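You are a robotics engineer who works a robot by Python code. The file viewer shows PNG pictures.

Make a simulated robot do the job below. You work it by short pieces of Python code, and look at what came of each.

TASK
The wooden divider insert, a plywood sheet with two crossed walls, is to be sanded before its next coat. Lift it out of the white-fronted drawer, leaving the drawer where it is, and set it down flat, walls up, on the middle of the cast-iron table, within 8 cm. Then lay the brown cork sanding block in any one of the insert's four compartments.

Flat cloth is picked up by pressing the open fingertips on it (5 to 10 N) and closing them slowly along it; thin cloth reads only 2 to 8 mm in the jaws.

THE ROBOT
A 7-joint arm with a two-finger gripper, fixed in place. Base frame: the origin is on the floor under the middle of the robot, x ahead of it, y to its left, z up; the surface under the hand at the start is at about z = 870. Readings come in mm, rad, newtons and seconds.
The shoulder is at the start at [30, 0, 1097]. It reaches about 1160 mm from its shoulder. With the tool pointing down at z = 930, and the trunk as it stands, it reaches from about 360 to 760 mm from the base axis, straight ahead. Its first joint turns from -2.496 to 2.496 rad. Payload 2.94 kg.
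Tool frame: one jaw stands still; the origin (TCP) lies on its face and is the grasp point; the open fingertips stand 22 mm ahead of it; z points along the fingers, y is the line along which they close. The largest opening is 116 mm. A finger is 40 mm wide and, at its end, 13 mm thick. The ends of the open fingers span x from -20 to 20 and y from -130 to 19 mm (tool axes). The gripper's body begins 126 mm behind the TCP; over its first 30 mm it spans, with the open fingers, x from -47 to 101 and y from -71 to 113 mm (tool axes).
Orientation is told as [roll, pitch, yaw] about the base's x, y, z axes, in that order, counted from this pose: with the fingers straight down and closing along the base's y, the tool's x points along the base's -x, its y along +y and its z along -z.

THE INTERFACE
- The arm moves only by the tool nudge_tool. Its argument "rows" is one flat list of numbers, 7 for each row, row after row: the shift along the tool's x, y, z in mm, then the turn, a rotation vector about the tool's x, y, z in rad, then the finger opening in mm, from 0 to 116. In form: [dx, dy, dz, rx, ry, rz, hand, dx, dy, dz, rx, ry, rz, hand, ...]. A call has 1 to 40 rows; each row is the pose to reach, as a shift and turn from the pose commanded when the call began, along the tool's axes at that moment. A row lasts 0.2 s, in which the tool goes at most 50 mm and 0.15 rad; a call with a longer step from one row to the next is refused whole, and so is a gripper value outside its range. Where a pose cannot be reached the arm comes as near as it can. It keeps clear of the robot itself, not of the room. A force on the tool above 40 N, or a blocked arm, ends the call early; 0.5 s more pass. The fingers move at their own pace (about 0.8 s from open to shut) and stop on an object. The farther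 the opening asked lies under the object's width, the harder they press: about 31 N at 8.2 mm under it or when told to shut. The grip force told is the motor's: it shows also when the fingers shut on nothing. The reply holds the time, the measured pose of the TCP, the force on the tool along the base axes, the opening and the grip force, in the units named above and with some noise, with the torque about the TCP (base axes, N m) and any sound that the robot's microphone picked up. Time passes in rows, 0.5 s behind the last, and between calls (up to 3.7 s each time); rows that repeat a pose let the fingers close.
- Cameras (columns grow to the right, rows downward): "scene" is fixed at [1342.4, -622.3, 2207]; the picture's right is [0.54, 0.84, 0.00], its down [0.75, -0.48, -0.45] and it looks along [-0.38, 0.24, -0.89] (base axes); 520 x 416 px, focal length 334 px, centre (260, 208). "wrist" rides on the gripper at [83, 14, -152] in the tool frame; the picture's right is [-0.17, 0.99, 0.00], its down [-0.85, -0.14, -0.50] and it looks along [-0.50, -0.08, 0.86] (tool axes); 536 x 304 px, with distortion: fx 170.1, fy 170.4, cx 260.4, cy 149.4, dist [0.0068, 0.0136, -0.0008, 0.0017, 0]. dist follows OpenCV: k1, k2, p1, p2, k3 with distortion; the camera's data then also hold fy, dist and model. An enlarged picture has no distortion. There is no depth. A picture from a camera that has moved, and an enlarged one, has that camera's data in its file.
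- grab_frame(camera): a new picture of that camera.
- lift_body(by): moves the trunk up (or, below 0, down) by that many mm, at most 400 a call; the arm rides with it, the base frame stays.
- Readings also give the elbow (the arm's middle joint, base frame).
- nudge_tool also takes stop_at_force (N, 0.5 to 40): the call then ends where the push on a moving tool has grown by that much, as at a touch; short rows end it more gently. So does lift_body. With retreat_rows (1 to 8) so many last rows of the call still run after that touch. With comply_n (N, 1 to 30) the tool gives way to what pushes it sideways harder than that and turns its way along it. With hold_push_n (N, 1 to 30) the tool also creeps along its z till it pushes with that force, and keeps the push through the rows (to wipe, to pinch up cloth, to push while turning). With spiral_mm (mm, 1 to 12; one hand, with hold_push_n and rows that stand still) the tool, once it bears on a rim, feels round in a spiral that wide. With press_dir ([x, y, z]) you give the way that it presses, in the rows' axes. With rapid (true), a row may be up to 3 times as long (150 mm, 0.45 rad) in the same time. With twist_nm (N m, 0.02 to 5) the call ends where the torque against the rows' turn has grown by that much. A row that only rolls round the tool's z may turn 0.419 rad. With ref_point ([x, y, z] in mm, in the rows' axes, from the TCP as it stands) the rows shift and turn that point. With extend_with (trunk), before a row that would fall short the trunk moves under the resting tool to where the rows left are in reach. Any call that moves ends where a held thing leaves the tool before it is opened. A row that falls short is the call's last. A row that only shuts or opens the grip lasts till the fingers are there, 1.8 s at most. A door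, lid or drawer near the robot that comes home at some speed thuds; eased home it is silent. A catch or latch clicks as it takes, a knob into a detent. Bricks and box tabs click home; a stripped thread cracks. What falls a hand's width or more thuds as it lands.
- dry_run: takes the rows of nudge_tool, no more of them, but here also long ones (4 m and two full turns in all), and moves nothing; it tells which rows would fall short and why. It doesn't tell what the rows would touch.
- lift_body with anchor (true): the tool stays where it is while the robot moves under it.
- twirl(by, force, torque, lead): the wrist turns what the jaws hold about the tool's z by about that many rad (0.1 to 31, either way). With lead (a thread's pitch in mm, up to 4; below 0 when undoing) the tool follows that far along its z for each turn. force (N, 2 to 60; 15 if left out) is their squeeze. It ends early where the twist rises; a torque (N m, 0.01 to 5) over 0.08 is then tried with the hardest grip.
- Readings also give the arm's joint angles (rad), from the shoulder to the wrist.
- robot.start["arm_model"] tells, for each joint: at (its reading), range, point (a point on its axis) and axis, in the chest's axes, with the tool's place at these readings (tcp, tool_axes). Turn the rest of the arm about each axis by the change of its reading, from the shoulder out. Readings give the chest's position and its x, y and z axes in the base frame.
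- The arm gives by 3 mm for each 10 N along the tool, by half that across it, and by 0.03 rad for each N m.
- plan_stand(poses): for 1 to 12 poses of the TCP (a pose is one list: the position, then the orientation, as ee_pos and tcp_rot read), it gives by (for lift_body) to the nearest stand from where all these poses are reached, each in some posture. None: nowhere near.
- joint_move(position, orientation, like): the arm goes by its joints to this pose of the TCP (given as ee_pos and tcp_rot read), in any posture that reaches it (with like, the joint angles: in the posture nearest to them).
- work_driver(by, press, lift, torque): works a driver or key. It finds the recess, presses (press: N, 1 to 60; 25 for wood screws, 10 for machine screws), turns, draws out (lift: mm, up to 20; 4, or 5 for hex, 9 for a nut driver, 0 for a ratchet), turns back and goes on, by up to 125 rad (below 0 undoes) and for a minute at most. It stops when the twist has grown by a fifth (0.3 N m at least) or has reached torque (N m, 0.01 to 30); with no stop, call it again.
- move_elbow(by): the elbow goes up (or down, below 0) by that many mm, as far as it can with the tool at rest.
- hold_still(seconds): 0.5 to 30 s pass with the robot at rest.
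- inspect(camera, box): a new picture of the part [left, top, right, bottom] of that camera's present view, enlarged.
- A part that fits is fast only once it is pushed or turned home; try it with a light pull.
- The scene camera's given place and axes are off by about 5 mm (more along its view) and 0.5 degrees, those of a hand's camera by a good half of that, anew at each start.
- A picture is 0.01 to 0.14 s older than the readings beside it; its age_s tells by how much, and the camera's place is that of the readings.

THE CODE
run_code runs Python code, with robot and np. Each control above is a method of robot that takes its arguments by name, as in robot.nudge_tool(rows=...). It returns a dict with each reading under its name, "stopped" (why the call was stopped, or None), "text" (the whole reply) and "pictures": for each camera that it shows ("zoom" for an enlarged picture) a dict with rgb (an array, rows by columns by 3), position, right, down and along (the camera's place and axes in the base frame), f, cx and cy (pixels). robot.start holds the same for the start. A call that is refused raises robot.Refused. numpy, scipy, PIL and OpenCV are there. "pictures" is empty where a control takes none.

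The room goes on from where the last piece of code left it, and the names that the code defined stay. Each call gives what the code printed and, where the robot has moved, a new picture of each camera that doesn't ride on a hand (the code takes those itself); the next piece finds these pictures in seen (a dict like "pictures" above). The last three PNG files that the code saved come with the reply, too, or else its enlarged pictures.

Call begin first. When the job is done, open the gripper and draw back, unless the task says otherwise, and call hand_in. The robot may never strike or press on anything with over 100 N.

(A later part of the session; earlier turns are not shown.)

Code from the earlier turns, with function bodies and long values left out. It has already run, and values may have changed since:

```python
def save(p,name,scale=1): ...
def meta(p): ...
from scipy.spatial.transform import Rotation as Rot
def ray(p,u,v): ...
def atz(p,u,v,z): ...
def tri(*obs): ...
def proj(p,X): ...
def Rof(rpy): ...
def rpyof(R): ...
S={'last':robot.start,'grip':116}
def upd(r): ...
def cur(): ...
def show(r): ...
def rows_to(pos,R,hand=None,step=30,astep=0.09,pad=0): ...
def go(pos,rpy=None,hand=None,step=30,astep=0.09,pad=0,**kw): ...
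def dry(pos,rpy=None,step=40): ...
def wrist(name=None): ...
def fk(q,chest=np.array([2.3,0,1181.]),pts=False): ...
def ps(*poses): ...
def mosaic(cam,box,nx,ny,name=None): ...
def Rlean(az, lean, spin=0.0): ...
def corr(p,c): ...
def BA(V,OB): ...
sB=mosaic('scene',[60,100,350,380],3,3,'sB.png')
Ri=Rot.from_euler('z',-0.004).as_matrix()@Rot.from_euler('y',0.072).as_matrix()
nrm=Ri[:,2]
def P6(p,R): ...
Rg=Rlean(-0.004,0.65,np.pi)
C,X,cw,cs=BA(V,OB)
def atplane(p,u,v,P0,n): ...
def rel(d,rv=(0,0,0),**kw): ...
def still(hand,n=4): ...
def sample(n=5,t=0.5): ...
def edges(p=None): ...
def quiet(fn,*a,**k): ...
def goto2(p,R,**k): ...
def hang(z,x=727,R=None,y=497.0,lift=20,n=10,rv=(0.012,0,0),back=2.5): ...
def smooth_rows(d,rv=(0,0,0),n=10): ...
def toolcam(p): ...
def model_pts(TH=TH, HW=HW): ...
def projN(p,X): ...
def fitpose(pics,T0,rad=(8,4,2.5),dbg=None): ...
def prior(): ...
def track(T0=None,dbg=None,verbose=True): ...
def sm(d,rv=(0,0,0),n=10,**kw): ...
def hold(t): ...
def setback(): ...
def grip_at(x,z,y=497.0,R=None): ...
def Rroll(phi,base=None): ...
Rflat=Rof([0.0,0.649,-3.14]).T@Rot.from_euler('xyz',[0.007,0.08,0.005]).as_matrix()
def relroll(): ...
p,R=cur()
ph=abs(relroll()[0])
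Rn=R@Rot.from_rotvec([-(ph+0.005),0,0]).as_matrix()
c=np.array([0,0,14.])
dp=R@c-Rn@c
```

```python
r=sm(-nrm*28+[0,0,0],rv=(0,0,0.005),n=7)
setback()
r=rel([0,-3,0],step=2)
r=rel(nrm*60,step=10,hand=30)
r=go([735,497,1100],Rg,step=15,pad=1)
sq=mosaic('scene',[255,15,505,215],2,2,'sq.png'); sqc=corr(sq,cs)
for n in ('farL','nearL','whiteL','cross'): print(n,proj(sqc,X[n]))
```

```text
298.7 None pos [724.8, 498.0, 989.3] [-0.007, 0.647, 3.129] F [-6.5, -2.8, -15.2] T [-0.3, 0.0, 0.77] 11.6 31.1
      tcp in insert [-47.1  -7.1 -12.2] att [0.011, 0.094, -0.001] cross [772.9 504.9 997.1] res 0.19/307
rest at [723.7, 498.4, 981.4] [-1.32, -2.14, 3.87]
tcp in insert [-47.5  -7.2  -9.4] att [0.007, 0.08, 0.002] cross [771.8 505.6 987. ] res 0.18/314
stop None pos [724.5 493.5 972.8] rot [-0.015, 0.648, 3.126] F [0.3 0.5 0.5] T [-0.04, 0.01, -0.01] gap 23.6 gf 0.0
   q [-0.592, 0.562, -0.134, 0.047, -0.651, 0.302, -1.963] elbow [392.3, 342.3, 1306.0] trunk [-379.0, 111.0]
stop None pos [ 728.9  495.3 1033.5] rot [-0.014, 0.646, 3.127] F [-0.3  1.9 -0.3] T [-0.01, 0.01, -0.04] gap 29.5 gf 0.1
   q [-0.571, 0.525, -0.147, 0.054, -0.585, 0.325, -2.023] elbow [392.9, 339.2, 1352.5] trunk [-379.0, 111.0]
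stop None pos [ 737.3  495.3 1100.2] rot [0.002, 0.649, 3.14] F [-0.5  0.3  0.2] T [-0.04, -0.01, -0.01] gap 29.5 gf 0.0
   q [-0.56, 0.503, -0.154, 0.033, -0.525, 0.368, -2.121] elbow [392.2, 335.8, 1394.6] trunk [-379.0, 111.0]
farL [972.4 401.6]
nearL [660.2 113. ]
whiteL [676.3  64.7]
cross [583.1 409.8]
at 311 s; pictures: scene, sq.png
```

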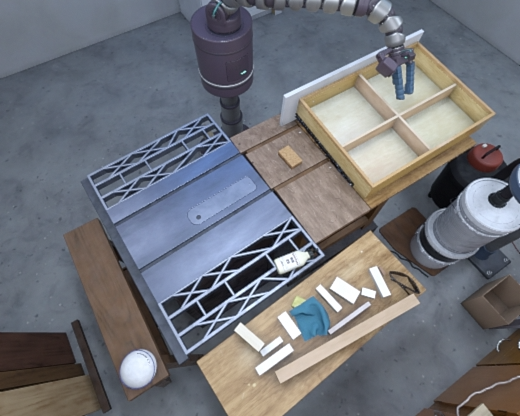

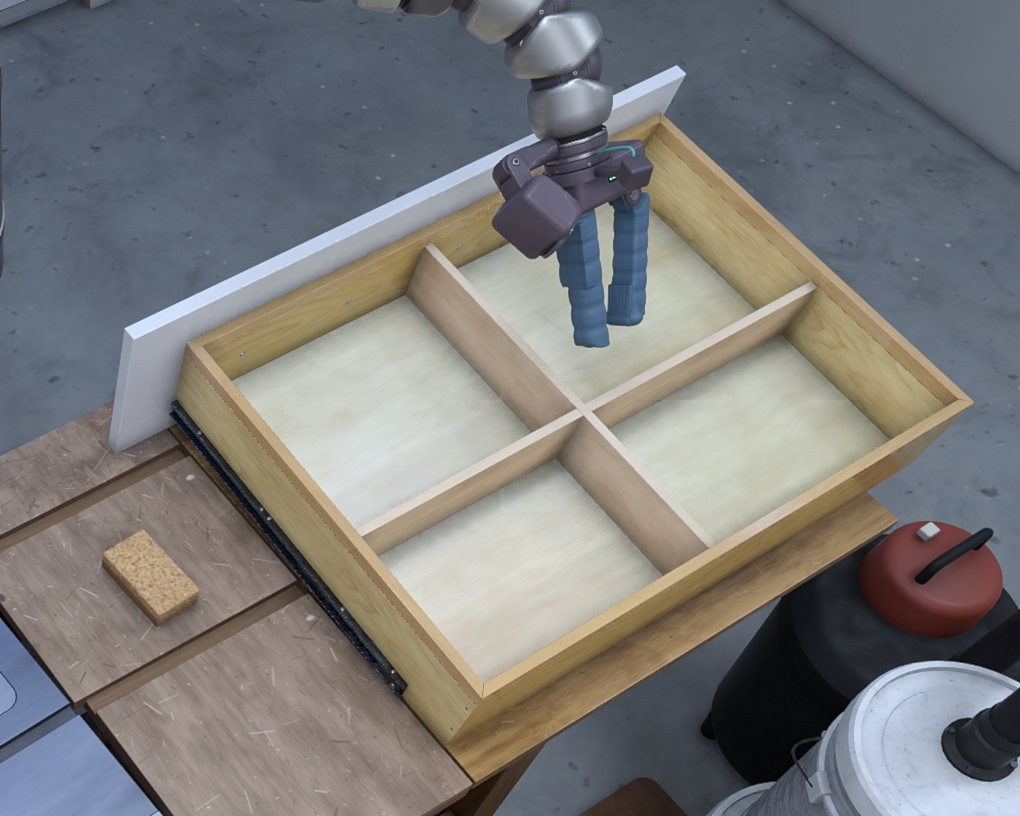

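```python
def ss(a,b,s): 
    u=np.clip((s-a)/(b-a),0,1); return u*u*(3-2*u)
CEN=np.array([-34.5,17,0]); YAWF=-np.pi/2+0.053
cenF=np.array([634,-516,0.]); crossF=cenF-Rot.from_euler('z',YAWF).apply(CEN); crossF[2]=956
def carry_path(c0,att0,n=40,hover=55,tilt=0.08):
    out=[]
    for i in range(1,n+1):
        u=i/n; s=0.5-0.5*np.cos(np.pi*u)
        c=c0+(crossF-c0)*s; c[0]+=60*np.sin(np.pi*s)
        ztop=1185
        c[2]=c0[2]+(ztop-c0[2])*ss(0,0.3,u)+(crossF[2]+hover-ztop)*ss(0.58,1.0,u)
        yaw=att0[2]+(YAWF-att0[2])*ss(0.15,0.92,u)
        pitch=att0[1]*(1-ss(0.35,0.8,u)); roll=att0[0]*(1-ss(0,0.3,u))+tilt*(ss(0,0.25,u)-ss(0.7,1,u))
        out.append((c,Rot.from_euler('xyz',[roll,pitch,yaw]).as_matrix()))
    return out
gx,gy=np.meshgrid(np.linspace(-293,224,27),np.linspace(-347,382,37)); SHEET=np.c_[gx.ravel(),gy.ravel(),np.full(gx.size,-87.)]
def boxd(P,lo,hi): return np.linalg.norm(np.maximum(0,np.maximum(np.array(lo)-P,P-np.array(hi))),axis=1).min()
def clear(path):
    res=[]
    for c,R in path:
        P=SHEET@R.T+c; Q=(P-X['cross'])@Ri
        res.append([boxd(P,[440,125,860],[468,912,1088]),boxd(Q,[-312,-385,-140],[242,402,22]),np.hypot(P[:,0],P[:,1]).min()-140,boxd(P,[1015,-370,860],[1110,-170,935]),boxd(P,[1270,450,0],[1700,1000,2000]),P[:,2].min()-870])
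    return np.array(res)
def rows_for(path,Trel):
    t,Rr_=Trel; p0,Rc=cur(); rows=[]
    for c,R in path:
        Rt=R@Rr_.T; p=c-Rt@t
        rows+=list(Rc.T@(p-p0))+list(Rot.from_matrix(Rc.T@Rt).as_rotvec())+[S['grip']]
    return [float(x) for x in rows]
Rrel=Rg.T@Ri; Tnom=(-Rrel@np.array([-41,-6.5,-17]),Rrel)
p,R=cur(); c0=p+R@Tnom[0]; att0=Rot.from_matrix(R@Rrel).as_euler('xyz'); print(c0,att0.tolist())
c1=X['cross']+nrm*140
pth=carry_path(c1,[0,0.072,-0.004]); cl=clear(pth); print('white,rim,body,bottle,drill,table'); print(cl[::3]); print(cl.min(0))
r=quiet(go,c1-Rg@Tnom[0],Rg,pad=1); show(r)
rows=rows_for(pth,Tnom); A=np.array(rows).reshape(-1,7)
print('max step',np.linalg.norm(np.diff(A[:,:3],axis=0),axis=1).max(),np.linalg.norm(np.diff(A[:,3:6],axis=0),axis=1).max(),'max acc',np.linalg.norm(np.diff(A[:,:3],2,axis=0),axis=1).max()/0.04)
print(robot.dry_run(rows=rows)['text'])
```

```text
[ 779.4  501.7 1114.2] [-0.0015976316656667797, 0.07299894414611563, -0.0029179566228333354]
white,rim,body,bottle,drill,table
[[ 10.3  31.3 363.6 338.5 273.  156. ]
 [ 10.4  35.9 357.2 319.  271.6 160.6]
 [  9.8  47.1 345.4 275.7 267.5 169.4]
 [  7.8  61.5 318.1 207.1 241.  180.5]
 [ 15.8  69.3 278.9 157.9 195.9 184.7]
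 [ 19.4  73.3 237.3 178.  149.6 185.3]
 [ 22.5  76.5 202.4 175.6 251.7 187.7]
 [ 64.4  83.6 179.7 165.7 376.5 191.2]
 [134.4  95.6 172.5 168.2 436.1 189.6]
 [212.8 108.  180.2 150.1 492.2 164. ]
 [283.5 188.7 197.3 109.4 587.5 127. ]
 [338.4 286.8 216.1  55.1 676.2  90.9]
 [376.1 342.7 231.4  19.  729.5  64.3]
 [390.5 357.4 237.8  23.9 745.3  54. ]]
[  3.   31.3 172.5  19.  149.6  54. ]
stop None pos [ 733.3  499.5 1114. ] rot [0.005, 0.647, 3.14] F [-0.1 -0.8  0.1] T [-0.01, 0.05, 0.0] gap 29.5 gf 0.1
   q [-0.565, 0.504, -0.154, 0.019, -0.517, 0.384, -2.143] elbow [389.3, 340.7, 1397.9] trunk [-379.0, 111.0]
max step 39.19902545753231 0.07396410701451218 max acc 118.05230516503018
every row is in reach
at 312 s; pictures: scene
```

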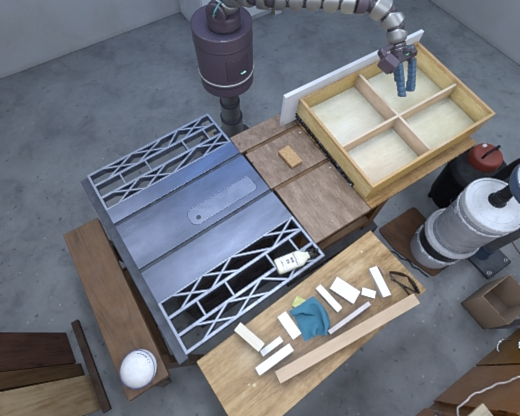

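```python
cenF=np.array([628,-516,0.]); crossF=cenF-Rot.from_euler('z',YAWF).apply(CEN); crossF[2]=956
def carry_path(c0,att0,n=40,hover=60,tilt=0.07):
    out=[]
    for i in range(1,n+1):
        u=i/n; s=0.5-0.5*np.cos(np.pi*u)
        c=c0+(crossF-c0)*s; c[0]+=45*(ss(0,0.35,u)-ss(0.4,0.85,u))
        ztop=1212
        c[2]=c0[2]+(ztop-c0[2])*ss(0,0.28,u)+(crossF[2]+hover-ztop)*ss(0.56,1.0,u)
        yaw=att0[2]+(YAWF-att0[2])*ss(0.18,0.86,u)
        pitch=att0[1]*(1-ss(0.4,0.8,u)); roll=att0[0]*(1-ss(0,0.3,u))+tilt*(ss(0.05,0.35,u)-ss(0.7,1,u))
        out.append((c,Rot.from_euler('xyz',[roll,pitch,yaw]).as_matrix()))
    return out
c1=X['cross']+nrm*165+[4,0,0]
pth=carry_path(c1,[0,0.072,-0.004]); cl=clear(pth); print('white,rim,body,bottle,drill,table'); print(cl[::2]); print(cl.min(0))
r=go(c1-Rg@Tnom[0],Rg,step=10,pad=1)
rows=rows_for(pth,Tnom); A=np.array(rows).reshape(-1,7)
print('max step',np.linalg.norm(np.diff(A[:,:3],axis=0),axis=1).max(),np.linalg.norm(np.diff(A[:,3:6],axis=0),axis=1).max(),'max acc',np.linalg.norm(np.diff(A[:,:3],2,axis=0),axis=1).max()/0.04)
d=robot.dry_run(rows=rows)['text']; print(d)
if 'every row' in d:
    t0=S['last']['time']; r=upd(robot.nudge_tool(rows=rows)); print(r['text'],r['time']-t0)
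    print('want',pth[-1][0]-pth[-1][1]@Rrel.T@Tnom[0],rpyof(pth[-1][1]@Rrel.T).tolist())
    mE=mosaic('wrist',[0,0,536,304],3,3,'mE.png')
```

```text
white,rim,body,bottle,drill,table
[[ 16.6  57.6 369.4 345.9 266.9 181.9]
 [ 21.4  66.3 368.  336.8 264.3 190.5]
 [ 30.7  77.5 364.9 318.4 260.4 201.4]
 [ 40.8  88.9 360.4 291.1 256.7 211.5]
 [ 46.6  97.7 349.8 252.5 247.4 218.2]
 [ 46.  100.8 326.1 205.3 225.7 218.8]
 [ 45.9  99.7 291.8 176.  197.3 215.6]
 [ 47.  100.8 251.3 194.6 168.2 215.1]
 [ 49.1 103.1 212.5 208.5 171.2 215.3]
 [ 50.7 105.1 178.7 206.6 266.8 216.6]
 [ 54.3 106.4 153.5 195.2 359.8 218.7]
 [ 79.2 112.  139.1 194.3 417.9 220.8]
 [120.7 114.8 136.2 189.1 439.8 212.9]
 [171.9 120.9 143.4 174.7 477.9 194. ]
 [224.9 151.4 157.8 151.4 540.5 167.9]
 [272.8 215.2 175.6 118.  608.7 139.8]
 [314.5 275.8 193.8  79.8 667.1 112.3]
 [350.3 317.1 211.5  46.6 707.1  88.4]
 [375.7 342.8 225.4  28.8 732.8  70.4]
 [388.5 355.8 232.8  29.1 745.9  60.3]]
[ 16.6  57.6 136.2  27.5 157.   59. ]
stop None pos [ 742.8  499.8 1140.5] rot [0.001, 0.657, 3.138] F [ 0.2  0.3 -0.2] T [0.02, -0.02, -0.01] gap 29.5 gf 0.0
   q [-0.569, 0.51, -0.147, -0.007, -0.508, 0.408, -2.199] elbow [391.3, 334.9, 1401.6] trunk [-379.0, 111.0]
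max step 39.30669407234977 0.08361455430267649 max acc 117.49427186951526
every row is in reach
time: 322.3
ee_pos: [603.6, -513.4, 995.5]
tcp_rot: [-0.005, 0.716, 1.623]
contact_force: [0.7, 0.3, 0.2]
wrist_torque: [0.01, 0.01, 0.0]
finger_gap: 29.5
grip_force: 0.0
joint angles: [0.775, 0.461, -0.227, 0.211, -0.857, 0.267, -1.358]
elbow: [442.3, -229.2, 1376.5]
joints allow a turn about the tool's z of: [4.538, -1.571]
trunk travel left (down, up): [-379.0, 111.0]
chest position: [3.2, -2.1, 1286.7]
chest axes: [[1.0, 0.0, -0.0021], [0.0, 1.0, 0.0015], [0.0021, -0.0015, 1.0]]
stops so far: 2, the hardest at 50 N 9.100000000000023
want [ 604.2 -510.8  999. ] [1.1102230246251565e-16, 0.722, 1.623796326794897]
at 322 s; pictures: scene, mE.png
```

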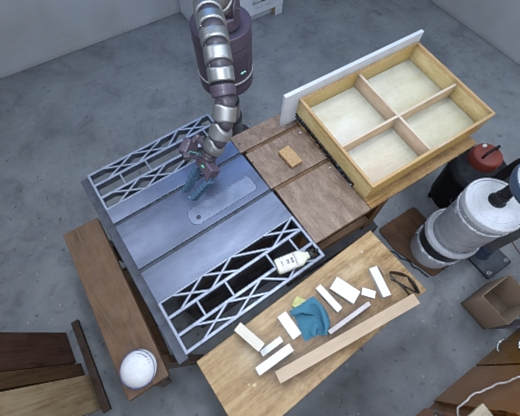

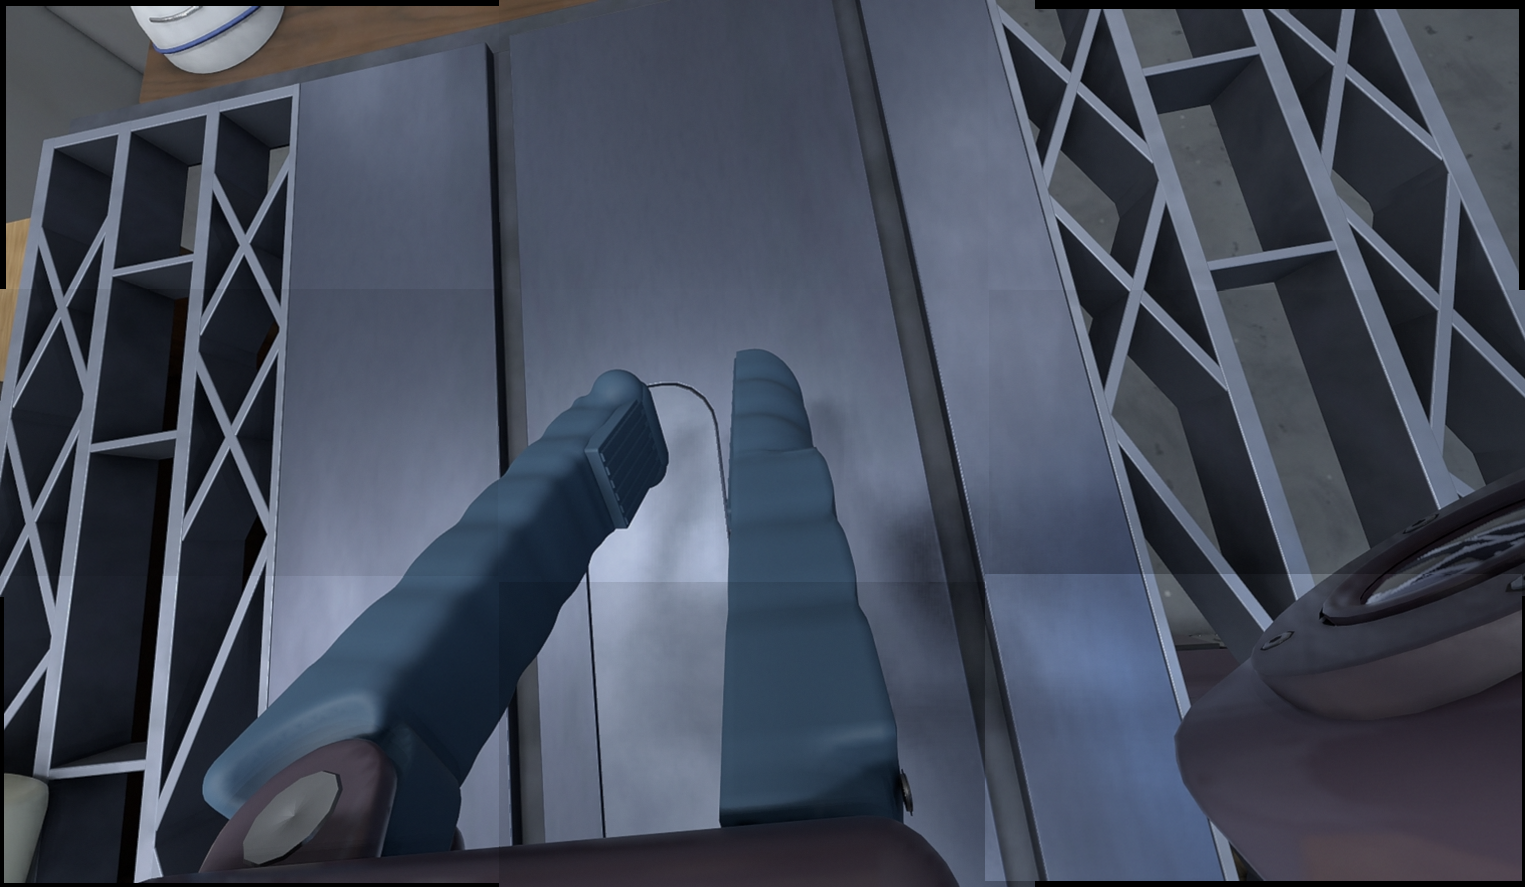

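```python
cE=corr(mE,cw); sBc=corr(sB,cs)
print('corner d',tri((cE,44,141),(sBc,597,1094)))
print('solid corner',tri((cE,300,85),(sBc,476,880)))
print('slot',tri((cE,486,44),(sBc,404,748)))
print('rib',tri((cE,1255,48),(sBc,312,322)),tri((cE,1335,246),(sBc,420,268)))
print('bottle',atz(cE,48,790,890),atz(cE,48,790,900))
cor={n:atz(sBc,*uv,870) for n,uv in dict(a=(172,332),b=(689,66),c=(1188,672),d=(597,1094)).items()}; print(np.mean(list(cor.values()),axis=0))
r=robot.dry_run(rows=rows_to(cur()[0]+[0,0,-70],cur()[1],step=10)); print(r['text'])
back=pth[::-1][1:]+[(c1,Ri)]
for k in range(0,40,5):
    t0=S['last']['time']; r=upd(robot.nudge_tool(rows=rows_for(back[k:k+5],Tnom))); print(k,round(r['time']-t0,2),r['stopped'],r['ee_pos'],r['joint angles'],r['trunk travel left (down, up)'])
```

```text
corner d (array([1153.1, -819.2,  878.6]), array([2.1, 2.1]))
solid corner (array([ 934.5, -832.8,  877.3]), array([1.7, 1.7]))
slot (array([ 785.7, -840.5,  877.3]), array([2.1, 2.1]))
rib (array([ 292.5, -737.1,  881.3]), array([2.1, 2.1])) (array([ 282.8, -607.6,  877.1]), array([4.3, 4.3]))
bottle [1031.4 -361.6  890. ] [1015.4 -365.8  900. ]
[ 666.7 -517.2  870. ]
every row is in reach
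0 1.5 None [610.9, -469.5, 1036.0] [0.721, 0.41, -0.25, 0.251, -0.785, 0.262, -1.293] [-379.0, 111.0]
5 1.4 None [634.2, -355.5, 1114.5] [0.527, 0.314, -0.267, 0.328, -0.632, 0.232, -1.276] [-379.0, 111.0]
10 1.7 None [668.6, -189.1, 1181.9] [0.332, 0.239, -0.347, 0.38, -0.293, 0.18, -1.543] [-400.0, 90.0]
15 2.0 None [696.5, -0.5, 1199.8] [-0.002, 0.22, -0.265, 0.405, -0.346, 0.148, -1.709] [-400.0, 90.0]
20 1.6 None [731.1, 184.8, 1200.6] [-0.211, 0.258, -0.208, 0.349, -0.346, 0.155, -1.955] [-400.0, 90.0]
25 1.6 None [753.8, 344.9, 1193.5] [-0.356, 0.337, -0.178, 0.234, -0.347, 0.227, -2.138] [-400.0, 90.0]
30 1.5 None [750.5, 457.8, 1164.5] [-0.358, 0.464, -0.253, 0.052, -0.449, 0.368, -2.138] [-400.0, 90.0]
35 2.3 None [741.6, 498.3, 1140.6] [-0.471, 0.539, -0.216, -0.04, -0.541, 0.426, -2.189] [-400.0, 90.0]
at 336 s; pictures: scene
```

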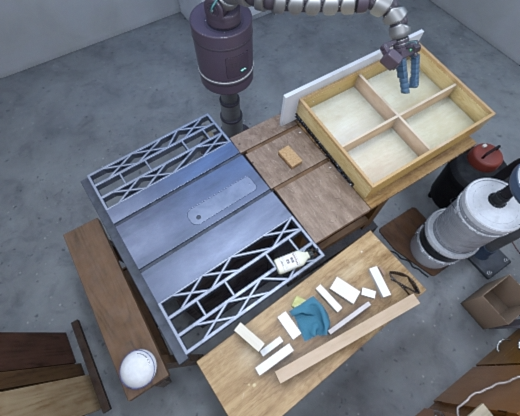

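```python
Rg65=Rg.copy(); Rg72=Rlean(-0.004,0.72,np.pi)
Rrel=Rg72.T@Ri; Tnom=(-Rrel@np.array([-41,-6.5,-17]),Rrel)
cs0=X['cross']+nrm*75
r=go(cs0-Rg72@Tnom[0],Rg72,step=12,astep=0.02,pad=1)
print(robot.dry_run(rows=rows_to(np.array([728,494,965.]),Rroll(0.08,Rg72),step=10))['text'])
t0=S['last']['time']; r=upd(robot.nudge_tool(rows=smooth_rows(nrm*90+[4,0,0],n=12))); print('lift',round(r['time']-t0,2),'nominal',12*0.2+0.5); show(r)
t0=S['last']['time']; r=upd(robot.nudge_tool(rows=rows_for(pth,Tnom))); print('carry',round(r['time']-t0,2)); show(r)
print(robot.dry_run(rows=rows_to(cur()[0]+[0,0,-70],cur()[1],step=10))['text'])
t0=S['last']['time']; r=upd(robot.nudge_tool(rows=rows_for(back,Tnom))); print('back',round(r['time']-t0,2)); show(r)
```

```text
stop None pos [ 732.   499.  1047.5] rot [-0.005, 0.718, 3.135] F [-0.5 -0.3 -0.1] T [0.02, 0.02, 0.01] gap 29.5 gf 0.1
   q [-0.387, 0.583, -0.288, 0.002, -0.768, 0.354, -1.936] elbow [388.9, 328.9, 1340.6] trunk [-400.0, 90.0]
every row is in reach
lift 2.7 nominal 2.9000000000000004
stop None pos [ 740.8  499.4 1140.7] rot [-0.006, 0.715, 3.137] F [0.1 0.4 0.3] T [0.0, 0.03, -0.01] gap 29.5 gf 0.0
   q [-0.464, 0.504, -0.229, 0.035, -0.604, 0.361, -2.03] elbow [388.8, 327.3, 1419.6] trunk [-414.0, 76.0]
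carry 9.2
stop None pos [ 606.9 -511.3  999.8] rot [-0.006, 0.795, 1.619] F [0.1 0.6 0.6] T [-0.02, 0.0, -0.03] gap 29.5 gf 0.0
   q [0.916, 0.49, -0.344, 0.187, -0.958, 0.3, -1.216] elbow [438.0, -225.0, 1362.5] trunk [-409.0, 81.0]
every row is in reach
back 9.0
stop None pos [ 738.9  498.7 1141.2] rot [0.004, 0.718, -3.139] F [-0.2  0.1  0.7] T [-0.01, 0.01, -0.02] gap 29.5 gf 0.0
   q [-0.485, 0.49, -0.218, 0.045, -0.593, 0.361, -2.037] elbow [384.1, 333.1, 1418.8] trunk [-402.0, 88.0]
at 359 s; pictures: scene
```

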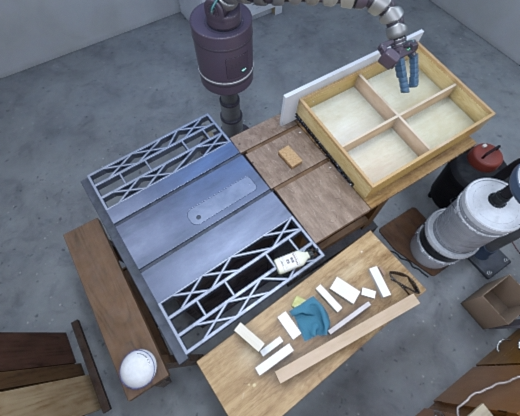

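```python
Rg=Rg72; Rr=Rroll(0.08,Rg)
r=go([730,489,1040],Rr,hand=32,step=15,astep=0.03,pad=1)
r=goto2(np.array([727,489,1035]),Rr,step=4,pad=1); track(prior())
r=go([726,490,968],Rr,step=5,stop_at_force=4)
r=goto2(np.array([728,491.5,968]),Rr,step=2,pad=1); show(r); track(prior())
r=rel(Ri[:,0]*9,step=0.75,stop_at_force=2); track()
r=rel(-Ri[:,0]*1.5,step=1,pad=1); track()
r=rel([0,7,0],step=0.75,stop_at_force=2); track(dbg='trk.png')
```

```text
stop None pos [ 730.3  490.  1038.9] rot [-0.086, 0.724, 3.13] F [0.3 0.1 0.9] T [0.04, 0.01, 0.03] gap 32.0 gf 0.0
   q [-0.429, 0.499, -0.241, 0.124, -0.731, 0.244, -1.789] elbow [392.0, 316.9, 1376.5] trunk [-395.0, 95.0]
tcp in insert [-50.2 -15.9  47.4] att [0.012, 0.081, 0.0] cross [771.4 506.5 983.9] res 0.18/290
stop None pos [727.3 488.8 967.6] rot [-0.084, 0.718, 3.141] F [-0.4  0.  -0.1] T [0.01, 0.0, -0.01] gap 32.0 gf 0.1
   q [-0.422, 0.555, -0.239, 0.099, -0.862, 0.237, -1.719] elbow [394.9, 320.0, 1313.7] trunk [-395.0, 95.0]
stop None pos [727.6 492.5 967.3] rot [-0.08, 0.726, 3.132] F [0.2 0.2 0.1] T [-0.03, -0.01, -0.01] gap 32.0 gf 0.0
   q [-0.431, 0.564, -0.237, 0.087, -0.866, 0.246, -1.726] elbow [393.6, 317.9, 1309.3] trunk [-395.0, 95.0]
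tcp in insert [-41.  -12.9 -24.6] att [0.006, 0.079, -0.001] cross [770.4 505.3 988.7] res 0.20/297
stop stopped in row 11: the force on the tool changed by as much as was asked; the commanded pose now lies on the row's line, as far along as the tool got pos [732.8 490.8 967.1] rot [-0.08, 0.726, 3.132] F [0.5 0.2 0.6] T [-0.01, 0.02, 0.0] gap 32.0 gf 0.0
   q [-0.438, 0.569, -0.227, 0.079, -0.853, 0.248, -1.756] elbow [398.4, 323.3, 1302.2] trunk [-395.0, 95.0]
tcp in insert [-35.7 -13.8 -24.4] att [0.007, 0.079, -0.0] cross [770.3 504.4 988.7] res 0.20/298
stop None pos [733.4 492.8 966.6] rot [-0.08, 0.726, 3.134] F [ 0.4 -0.1  0.7] T [0.02, 0.01, 0.0] gap 32.0 gf 0.1
   q [-0.436, 0.567, -0.229, 0.082, -0.857, 0.246, -1.749] elbow [395.1, 316.7, 1306.0] trunk [-395.0, 95.0]
tcp in insert [-36.6 -14.  -24. ] att [0.006, 0.079, 0.0] cross [771.8 506.6 987.7] res 0.22/298
stop stopped in row 8: the force on the tool changed by as much as was asked; the commanded pose now lies on the row's line, as far along as the tool got pos [732.1 496.6 967.5] rot [-0.08, 0.726, 3.134] F [-0.9  0.  -0.8] T [0.0, 0.0, 0.01] gap 32.0 gf 0.0
   q [-0.445, 0.572, -0.225, 0.073, -0.846, 0.251, -1.77] elbow [397.4, 323.7, 1303.8] trunk [-395.0, 95.0]
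tcp in insert [-36.4  -9.6 -23.8] att [0.006, 0.079, -0.0] cross [770.3 506.1 988.4] res 0.20/303
at 373 s; pictures: scene, trk.png
```

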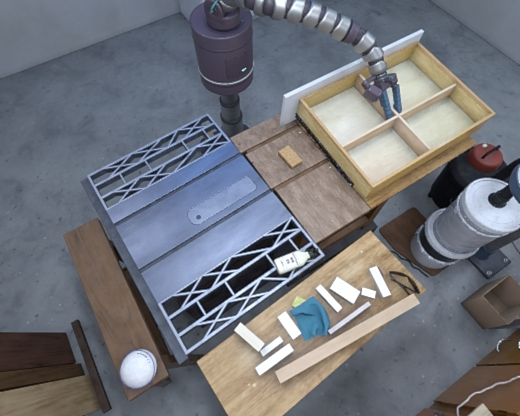

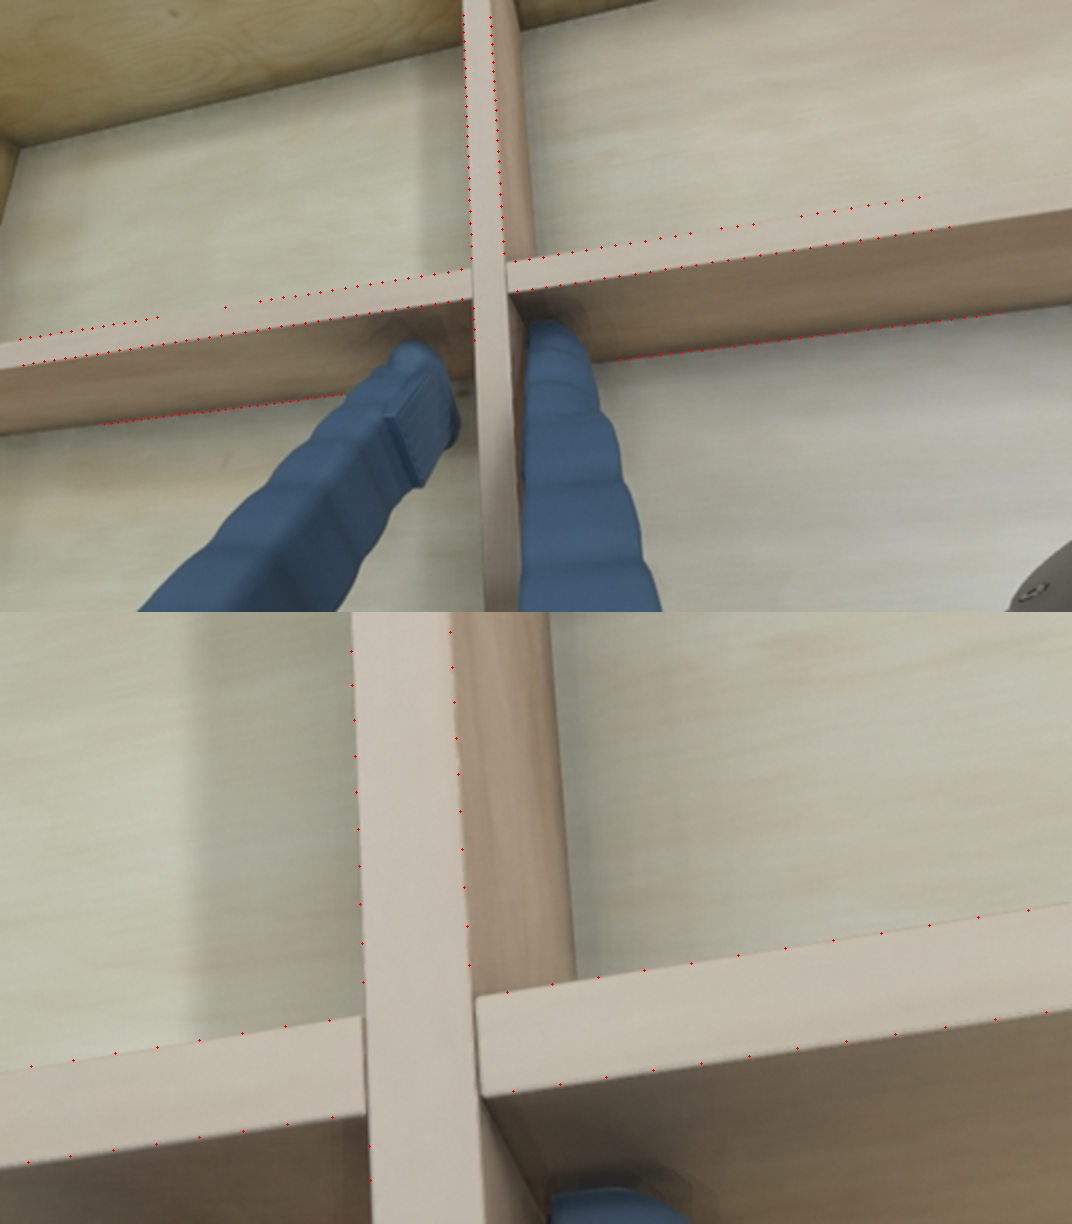

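```python
r=still(0,2); track()
sm(nrm*9+[-0.8,0.3,0],n=8)
sm(nrm*14+[-0.3,0,0],n=7)
hold(1); print(np.round(relroll(),3).tolist())
```

```text
stop None pos [732.9 497.2 967.5] rot [-0.06, 0.724, 3.138] F [2.3 3.1 1.5] T [-0.45, 0.1, -0.24] gap 12.4 gf 30.5
   q [-0.457, 0.579, -0.222, 0.061, -0.836, 0.265, -1.798] elbow [392.5, 325.7, 1296.9] trunk [-395.0, 95.0]
tcp in insert [-36.4  -8.7 -23.6] att [0.006, 0.08, -0.001] cross [771.1 505.8 988.2] res 0.19/308
375.7 None pos [733.4, 493.9, 972.3] [-0.062, 0.719, 3.135] F [-0.8, 0.8, -17.5] T [-0.42, 0.14, -0.39] 12.4 30.7
      tcp in insert [-36.5  -8.4 -23.2] att [0.019, 0.079, 0.006] cross [771.6 502.1 992.7] res 0.20/300
377.2 None pos [732.2, 495.4, 989.7] [-0.079, 0.722, 3.127] F [1.7, 0.6, -17.8] T [-0.36, 0.15, -0.55] 12.4 30.3
      tcp in insert [-37.2  -8.5 -19.7] att [0.032, 0.059, 0.006] cross [ 770.4  503.5 1007.5] res 0.21/297
378.2 hold [732.1, 495.5, 989.3] meanF [2.59, 0.97, -17.95] T [-0.33, 0.11, -0.55] 12.4 31.0
      tcp in insert [-37.2  -8.5 -19.7] att [0.028, 0.06, 0.006] cross [ 770.3  503.7 1007. ] res 0.21/303
[0.052, 0.0, -0.004]
at 378 s; pictures: scene, 760_zoom.png, 762_zoom.png, 763_zoom.png
```

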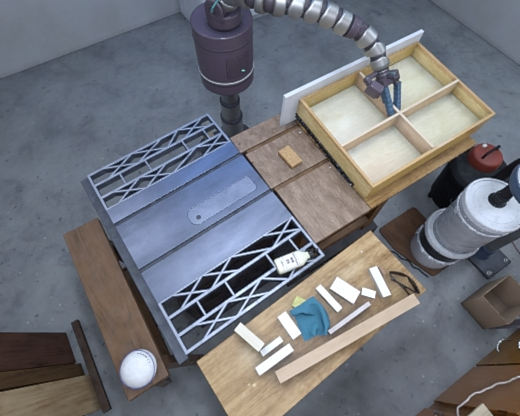

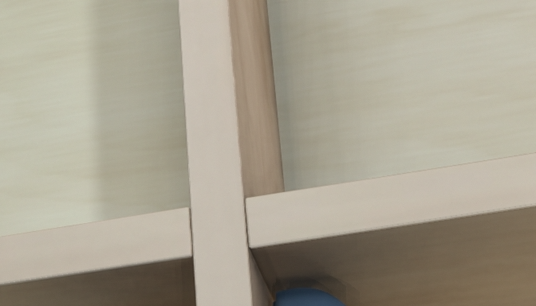

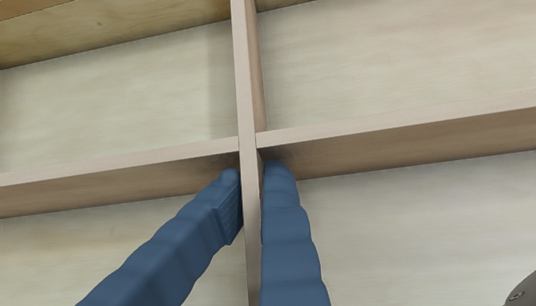

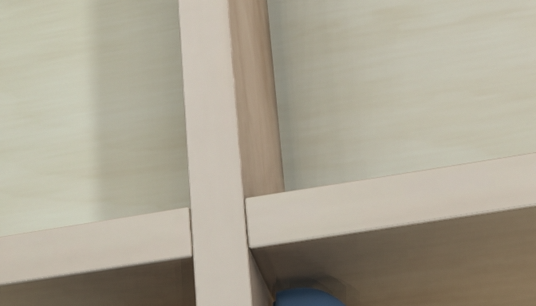

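```python
sm([1.5,0.5,0],n=3)
r=sm(nrm*28,n=8)
hold(0.5); print(np.round(relroll(),3).tolist())
```

```text
379.3 None pos [732.6, 495.5, 989.7] [-0.077, 0.724, 3.137] F [-2.0, 1.1, -17.5] T [-0.26, 0.3, -0.6] 12.9 31.0
      tcp in insert [-37.1  -8.8 -19.8] att [0.019, 0.07, 0.005] cross [ 771.   504.1 1007. ] res 0.19/300
381.2 None pos [735.6, 495.1, 1017.1] [-0.074, 0.727, 3.139] F [-1.1, -0.4, -17.9] T [-0.35, 0.27, -0.56] 12.6 31.5
      tcp in insert [-37.2  -8.7 -19.6] att [0.018, 0.073, 0.006] cross [ 774.1  503.7 1034. ] res 0.20/304
381.7 hold [735.7, 495.1, 1017.3] meanF [-1.04, -0.53, -17.12] T [-0.4, 0.23, -0.54] 12.6 31.0
      tcp in insert [-37.2  -8.7 -19.6] att [0.018, 0.073, 0.006] cross [ 774.2  503.7 1034.3] res 0.19/304
[0.063, 0.0, -0.004]
at 382 s; pictures: scene, 770_zoom.png, 772_zoom.png, 773_zoom.png
```

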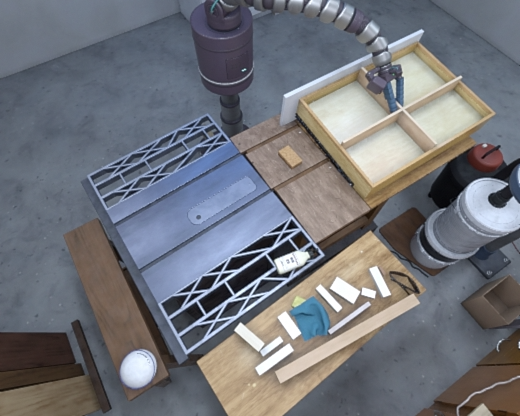

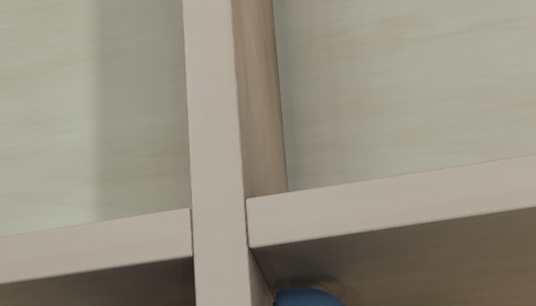

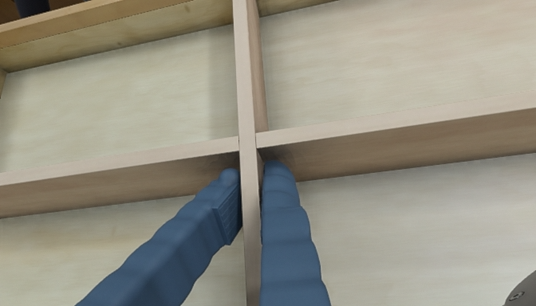

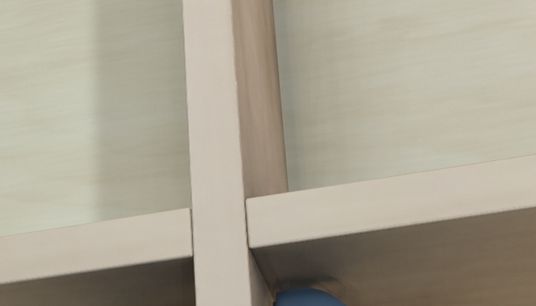

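```python
r=sm(nrm*22+[-0.3,0.3,0],n=7)
if S['T'] and (-S['T'][1].T@S['T'][0])[2]<-15:
    r=sm(nrm*20,n=7)
hold(0.5); print(np.round(relroll(),3).tolist()); show(S['last'])
sq=mosaic('scene',[255,5,505,215],2,2,'sq.png')
```

```text
384.2 None pos [736.6, 495.5, 1040.0] [-0.081, 0.725, 3.135] F [-0.8, -0.3, -17.7] T [-0.3, 0.25, -0.62] 12.8 31.2
      tcp in insert [-37.1  -8.8 -19. ] att [0.02, 0.061, 0.004] cross [ 774.8  504.1 1056.9] res 0.20/306
386.0 None pos [737.8, 496.0, 1061.9] [-0.081, 0.723, 3.134] F [-1.2, 0.3, -16.8] T [-0.27, 0.37, -0.69] 12.8 30.8
      tcp in insert [-37.2  -8.7 -18.9] att [0.022, 0.079, 0.004] cross [ 776.4  504.5 1078. ] res 0.19/310
386.5 hold [737.7, 496.0, 1061.5] meanF [-1.32, 0.62, -17.57] T [-0.28, 0.21, -0.6] 12.8 31.0
      tcp in insert [-37.2  -8.7 -18.9] att [0.021, 0.079, 0.005] cross [ 776.3  504.5 1077.5] res 0.19/309
[0.066, 0.0, -0.005]
stop None pos [ 737.7  496.  1061.5] rot [-0.081, 0.723, 3.135] F [ -1.8   0.2 -17.2] T [-0.28, 0.21, -0.6] gap 12.8 gf 31.0
   q [-0.452, 0.492, -0.222, 0.115, -0.681, 0.255, -1.861] elbow [393.4, 322.6, 1391.5] trunk [-395.0, 95.0]
at 386 s; pictures: scene, sq.png
```

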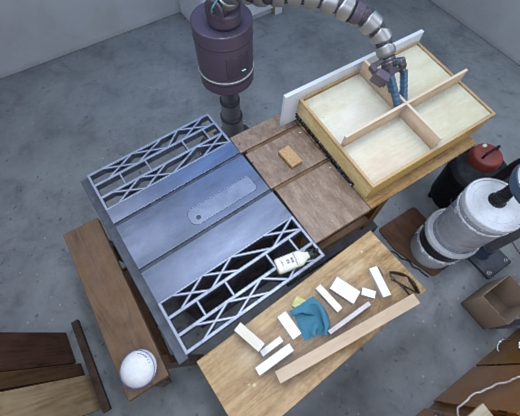

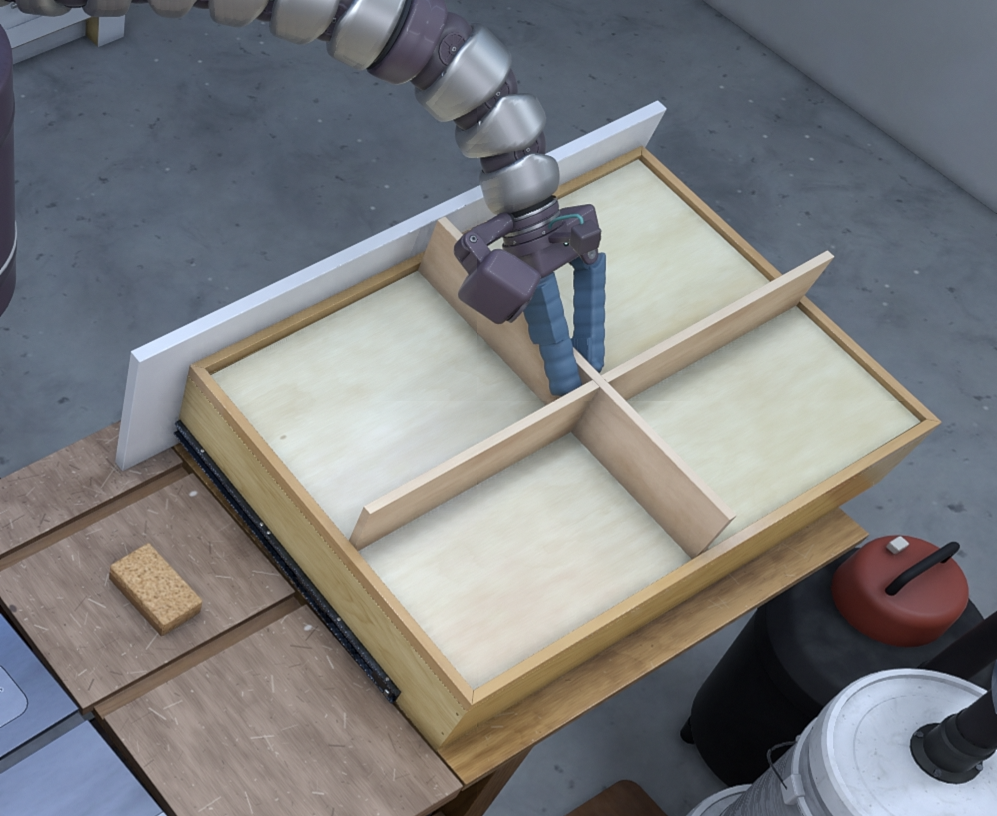

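```python
p,R=cur(); ph=relroll()[0]
Rn=R@Rot.from_rotvec([-(ph+0.003),0,0]).as_matrix()
c=np.array([0,0,14.]); dp=R@c-Rn@c
sm(dp,rv=Rot.from_matrix(Rn@R.T).as_rotvec(),n=8)
print(np.round(relroll(),3).tolist())
def depth(): return -(-S['T'][1].T@S['T'][0])[2]
if depth()>13:
    sm(nrm*78+[4,0,0],n=13)
    hold(1)
    print(np.round(relroll(),3).tolist()); show(S['last'])
sq=mosaic('scene',[255,0,515,215],2,2,'sq.png')
```

```text
388.6 None pos [738.2, 498.1, 1061.2] [-0.015, 0.723, 3.137] F [-1.2, -0.9, -17.2] T [-0.37, 0.12, -0.34] 11.6 30.9
      tcp in insert [-37.6  -7.2 -18.1] att [0.016, 0.077, 0.006] cross [ 777.1  505.2 1076.4] res 0.19/304
[0.004, 0.0, -0.002]
391.6 None pos [750.6, 496.0, 1138.7] [-0.007, 0.722, 3.134] F [2.6, 1.3, -18.9] T [-0.51, -0.27, 0.03] 11.6 31.4
      tcp in insert [-38.7  -7.1 -12.6] att [0.008, 0.072, -0.004] cross [ 790.1  502.8 1148.5] res 0.20/313
392.6 hold [751.0, 499.4, 1137.4] meanF [0.19, 0.2, -17.62] T [-0.25, -0.4, 0.43] 11.0 31.2
      tcp in insert [-39.   -7.  -11.5] att [0.015, 0.059, 0.017] cross [ 790.5  506.9 1146.6] res 0.19/308
[0.003, 0.0, -0.001]
stop None pos [ 751.   499.4 1137.4] rot [-0.014, 0.737, -3.135] F [  0.6   4.  -21.4] T [-0.25, -0.4, 0.43] gap 11.0 gf 31.2
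   q [-0.485, 0.487, -0.209, 0.056, -0.602, 0.339, -2.03] elbow [391.4, 328.4, 1418.6] trunk [-395.0, 95.0]
at 393 s; pictures: scene, sq.png
```

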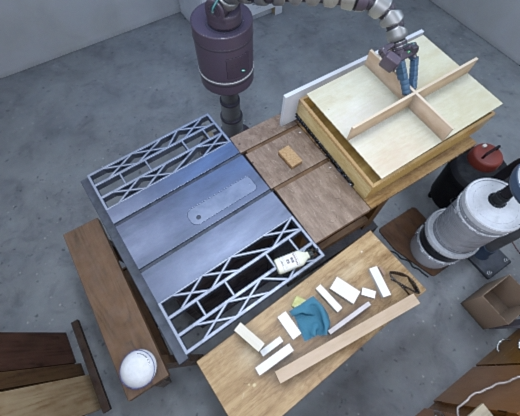

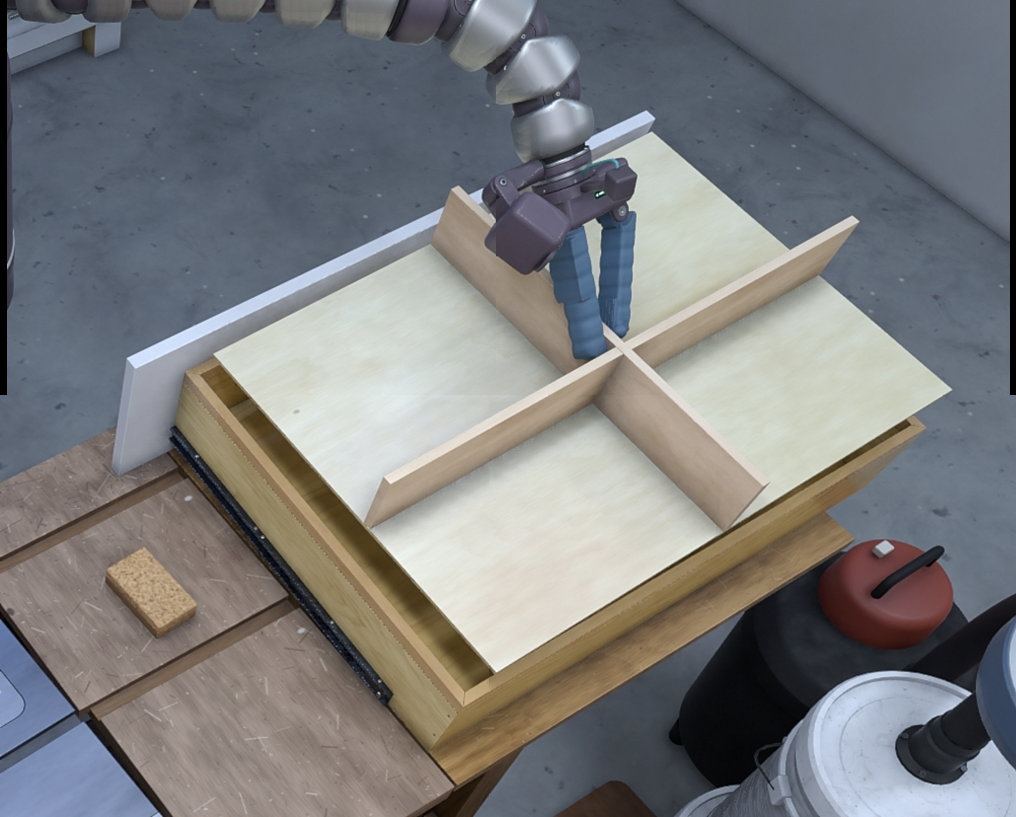

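```python
p0,Rc=cur(); n=13; rows=[]
d=np.array([18,-300,0.]); rv=np.array([-0.006,0.008,-0.012])
for i in range(1,n+1):
    u=i/n; s=0.5-0.5*np.cos(np.pi*u)
    dd=np.array([d[0]*ss(0,0.5,u),d[1]*s,-32*ss(0.25,1,u)])
    rows+=list(Rc.T@dd)+list(Rc.T@rv*s)+[0]
rows=[float(x) for x in rows]
dtxt=robot.dry_run(rows=rows)['text']; print(dtxt)
if 'every row' in dtxt:
    r=upd(robot.nudge_tool(rows=rows)); show(r); print(r['time']); track()
    r=rel([0,0,-42],step=4.5,stop_at_force=2); print(r['time']); track()
    r=hold(0.5)
sq=mosaic('scene',[230,20,500,250],2,2,'sq.png')
```

```text
every row is in reach
stop None pos [ 764.7  194.2 1107.9] rot [0.004, 0.718, 3.133] F [  1.5  -2.5 -18.1] T [-0.59, 0.16, -0.34] gap 11.5 gf 30.6
   q [-0.08, 0.314, -0.29, 0.354, -0.74, 0.049, -1.759] elbow [409.4, 169.2, 1503.2] trunk [-395.0, 95.0]
395.6
tcp in insert [-39.5  -7.   -8.5] att [0.002, 0.095, -0.009] cross [ 804.9  200.8 1112.6] res 0.17/323
stop stopped in row 6: the force on the tool changed by as much as was asked; the commanded pose now lies on the row's line, as far along as the tool got pos [ 762.7  200.2 1090.7] rot [0.002, 0.718, 3.127] F [  0.1   0.9 -17.5] T [-0.36, 0.09, -0.02] gap 11.5 gf 31.2
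   q [-0.028, 0.325, -0.346, 0.344, -0.73, 0.051, -1.696] elbow [406.1, 170.9, 1485.8] trunk [-395.0, 95.0]
397.2
tcp in insert [-39.5  -7.   -7.7] att [0.004, 0.083, -0.014] cross [ 802.8  206.6 1095.1] res 0.18/323
397.8 hold [763.1, 199.9, 1090.2] meanF [-0.37, 0.17, -17.42] T [0.01, 0.03, 0.53] 11.3 31.1
      tcp in insert [-39.5  -7.   -7.6] att [0.018, 0.083, 0.004] cross [ 803.   206.9 1094.6] res 0.19/323
at 398 s; pictures: scene, sq.png
```

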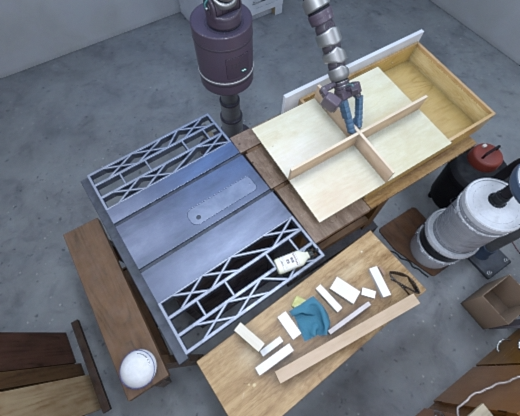

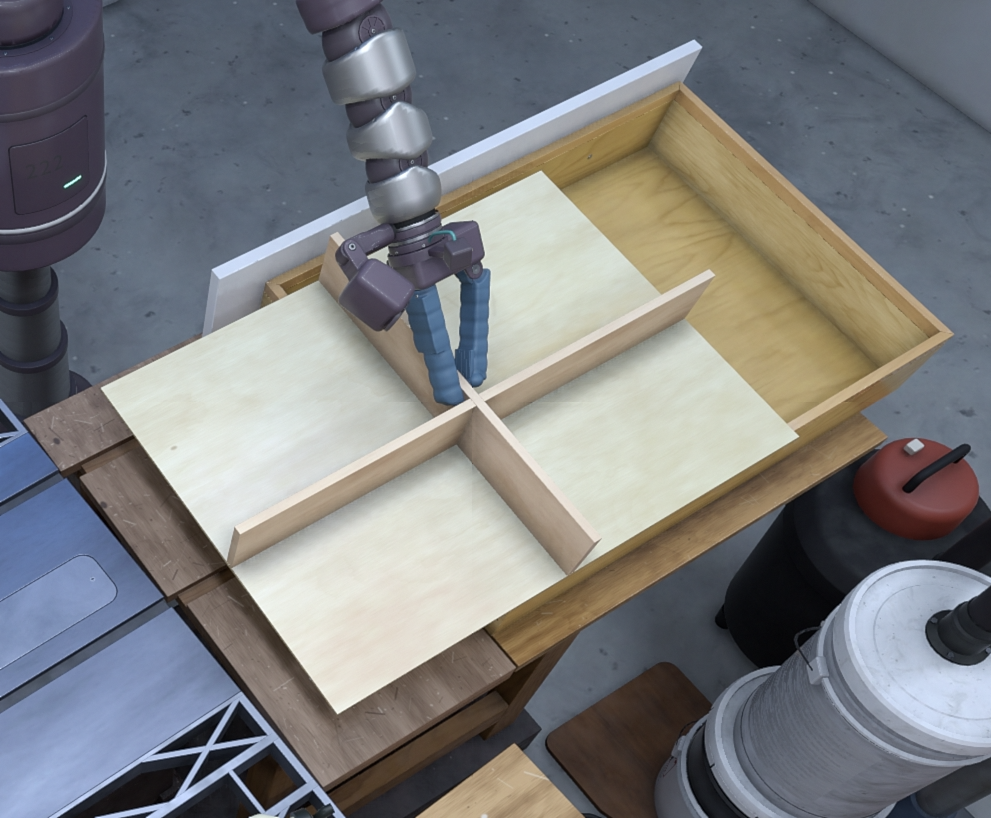

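```python
hold(1.5); hold(1.5)
r=S['last']
for i in range(12):
    if r['mean force'][2]>-2: break
    r=quiet(rel,[0,0,-2.5],step=2.5,pad=2); print(r['ee_pos'],r['mean force'],r['wrist_torque'])
track()
```

```text
399.3 hold [763.1, 199.9, 1090.3] meanF [0.1, -0.25, -17.08] T [-0.11, 0.08, 0.24] 11.3 30.7
      tcp in insert [-39.6  -7.   -6.9] att [0.007, 0.078, -0.011] cross [ 803.2  206.4 1094.2] res 0.19/325
400.8 hold [763.3, 194.6, 1090.8] meanF [-0.16, 0.05, -16.97] T [-0.63, 0.04, -0.26] 11.5 30.6
      tcp in insert [-39.6  -7.   -6.7] att [0.003, 0.079, -0.017] cross [ 803.4  200.9 1094.3] res 0.18/325
[764.5, 198.2, 1087.5] [0.16, -0.97, -14.82] [-0.45, -0.01, -0.05]
[764.4, 198.3, 1087.6] [2.9, -0.67, -6.87] [-0.05, 0.17, 0.47]
[764.3, 198.4, 1087.6] [2.11, -0.43, 2.2] [-0.57, -0.14, -0.26]
tcp in insert [-39.7  -7.   -6.4] att [0.007, 0.076, -0.006] cross [ 804.4  205.1 1091.1] res 0.17/322
at 403 s; pictures: scene, 823_zoom.png, 827_zoom.png, 828_zoom.png
```

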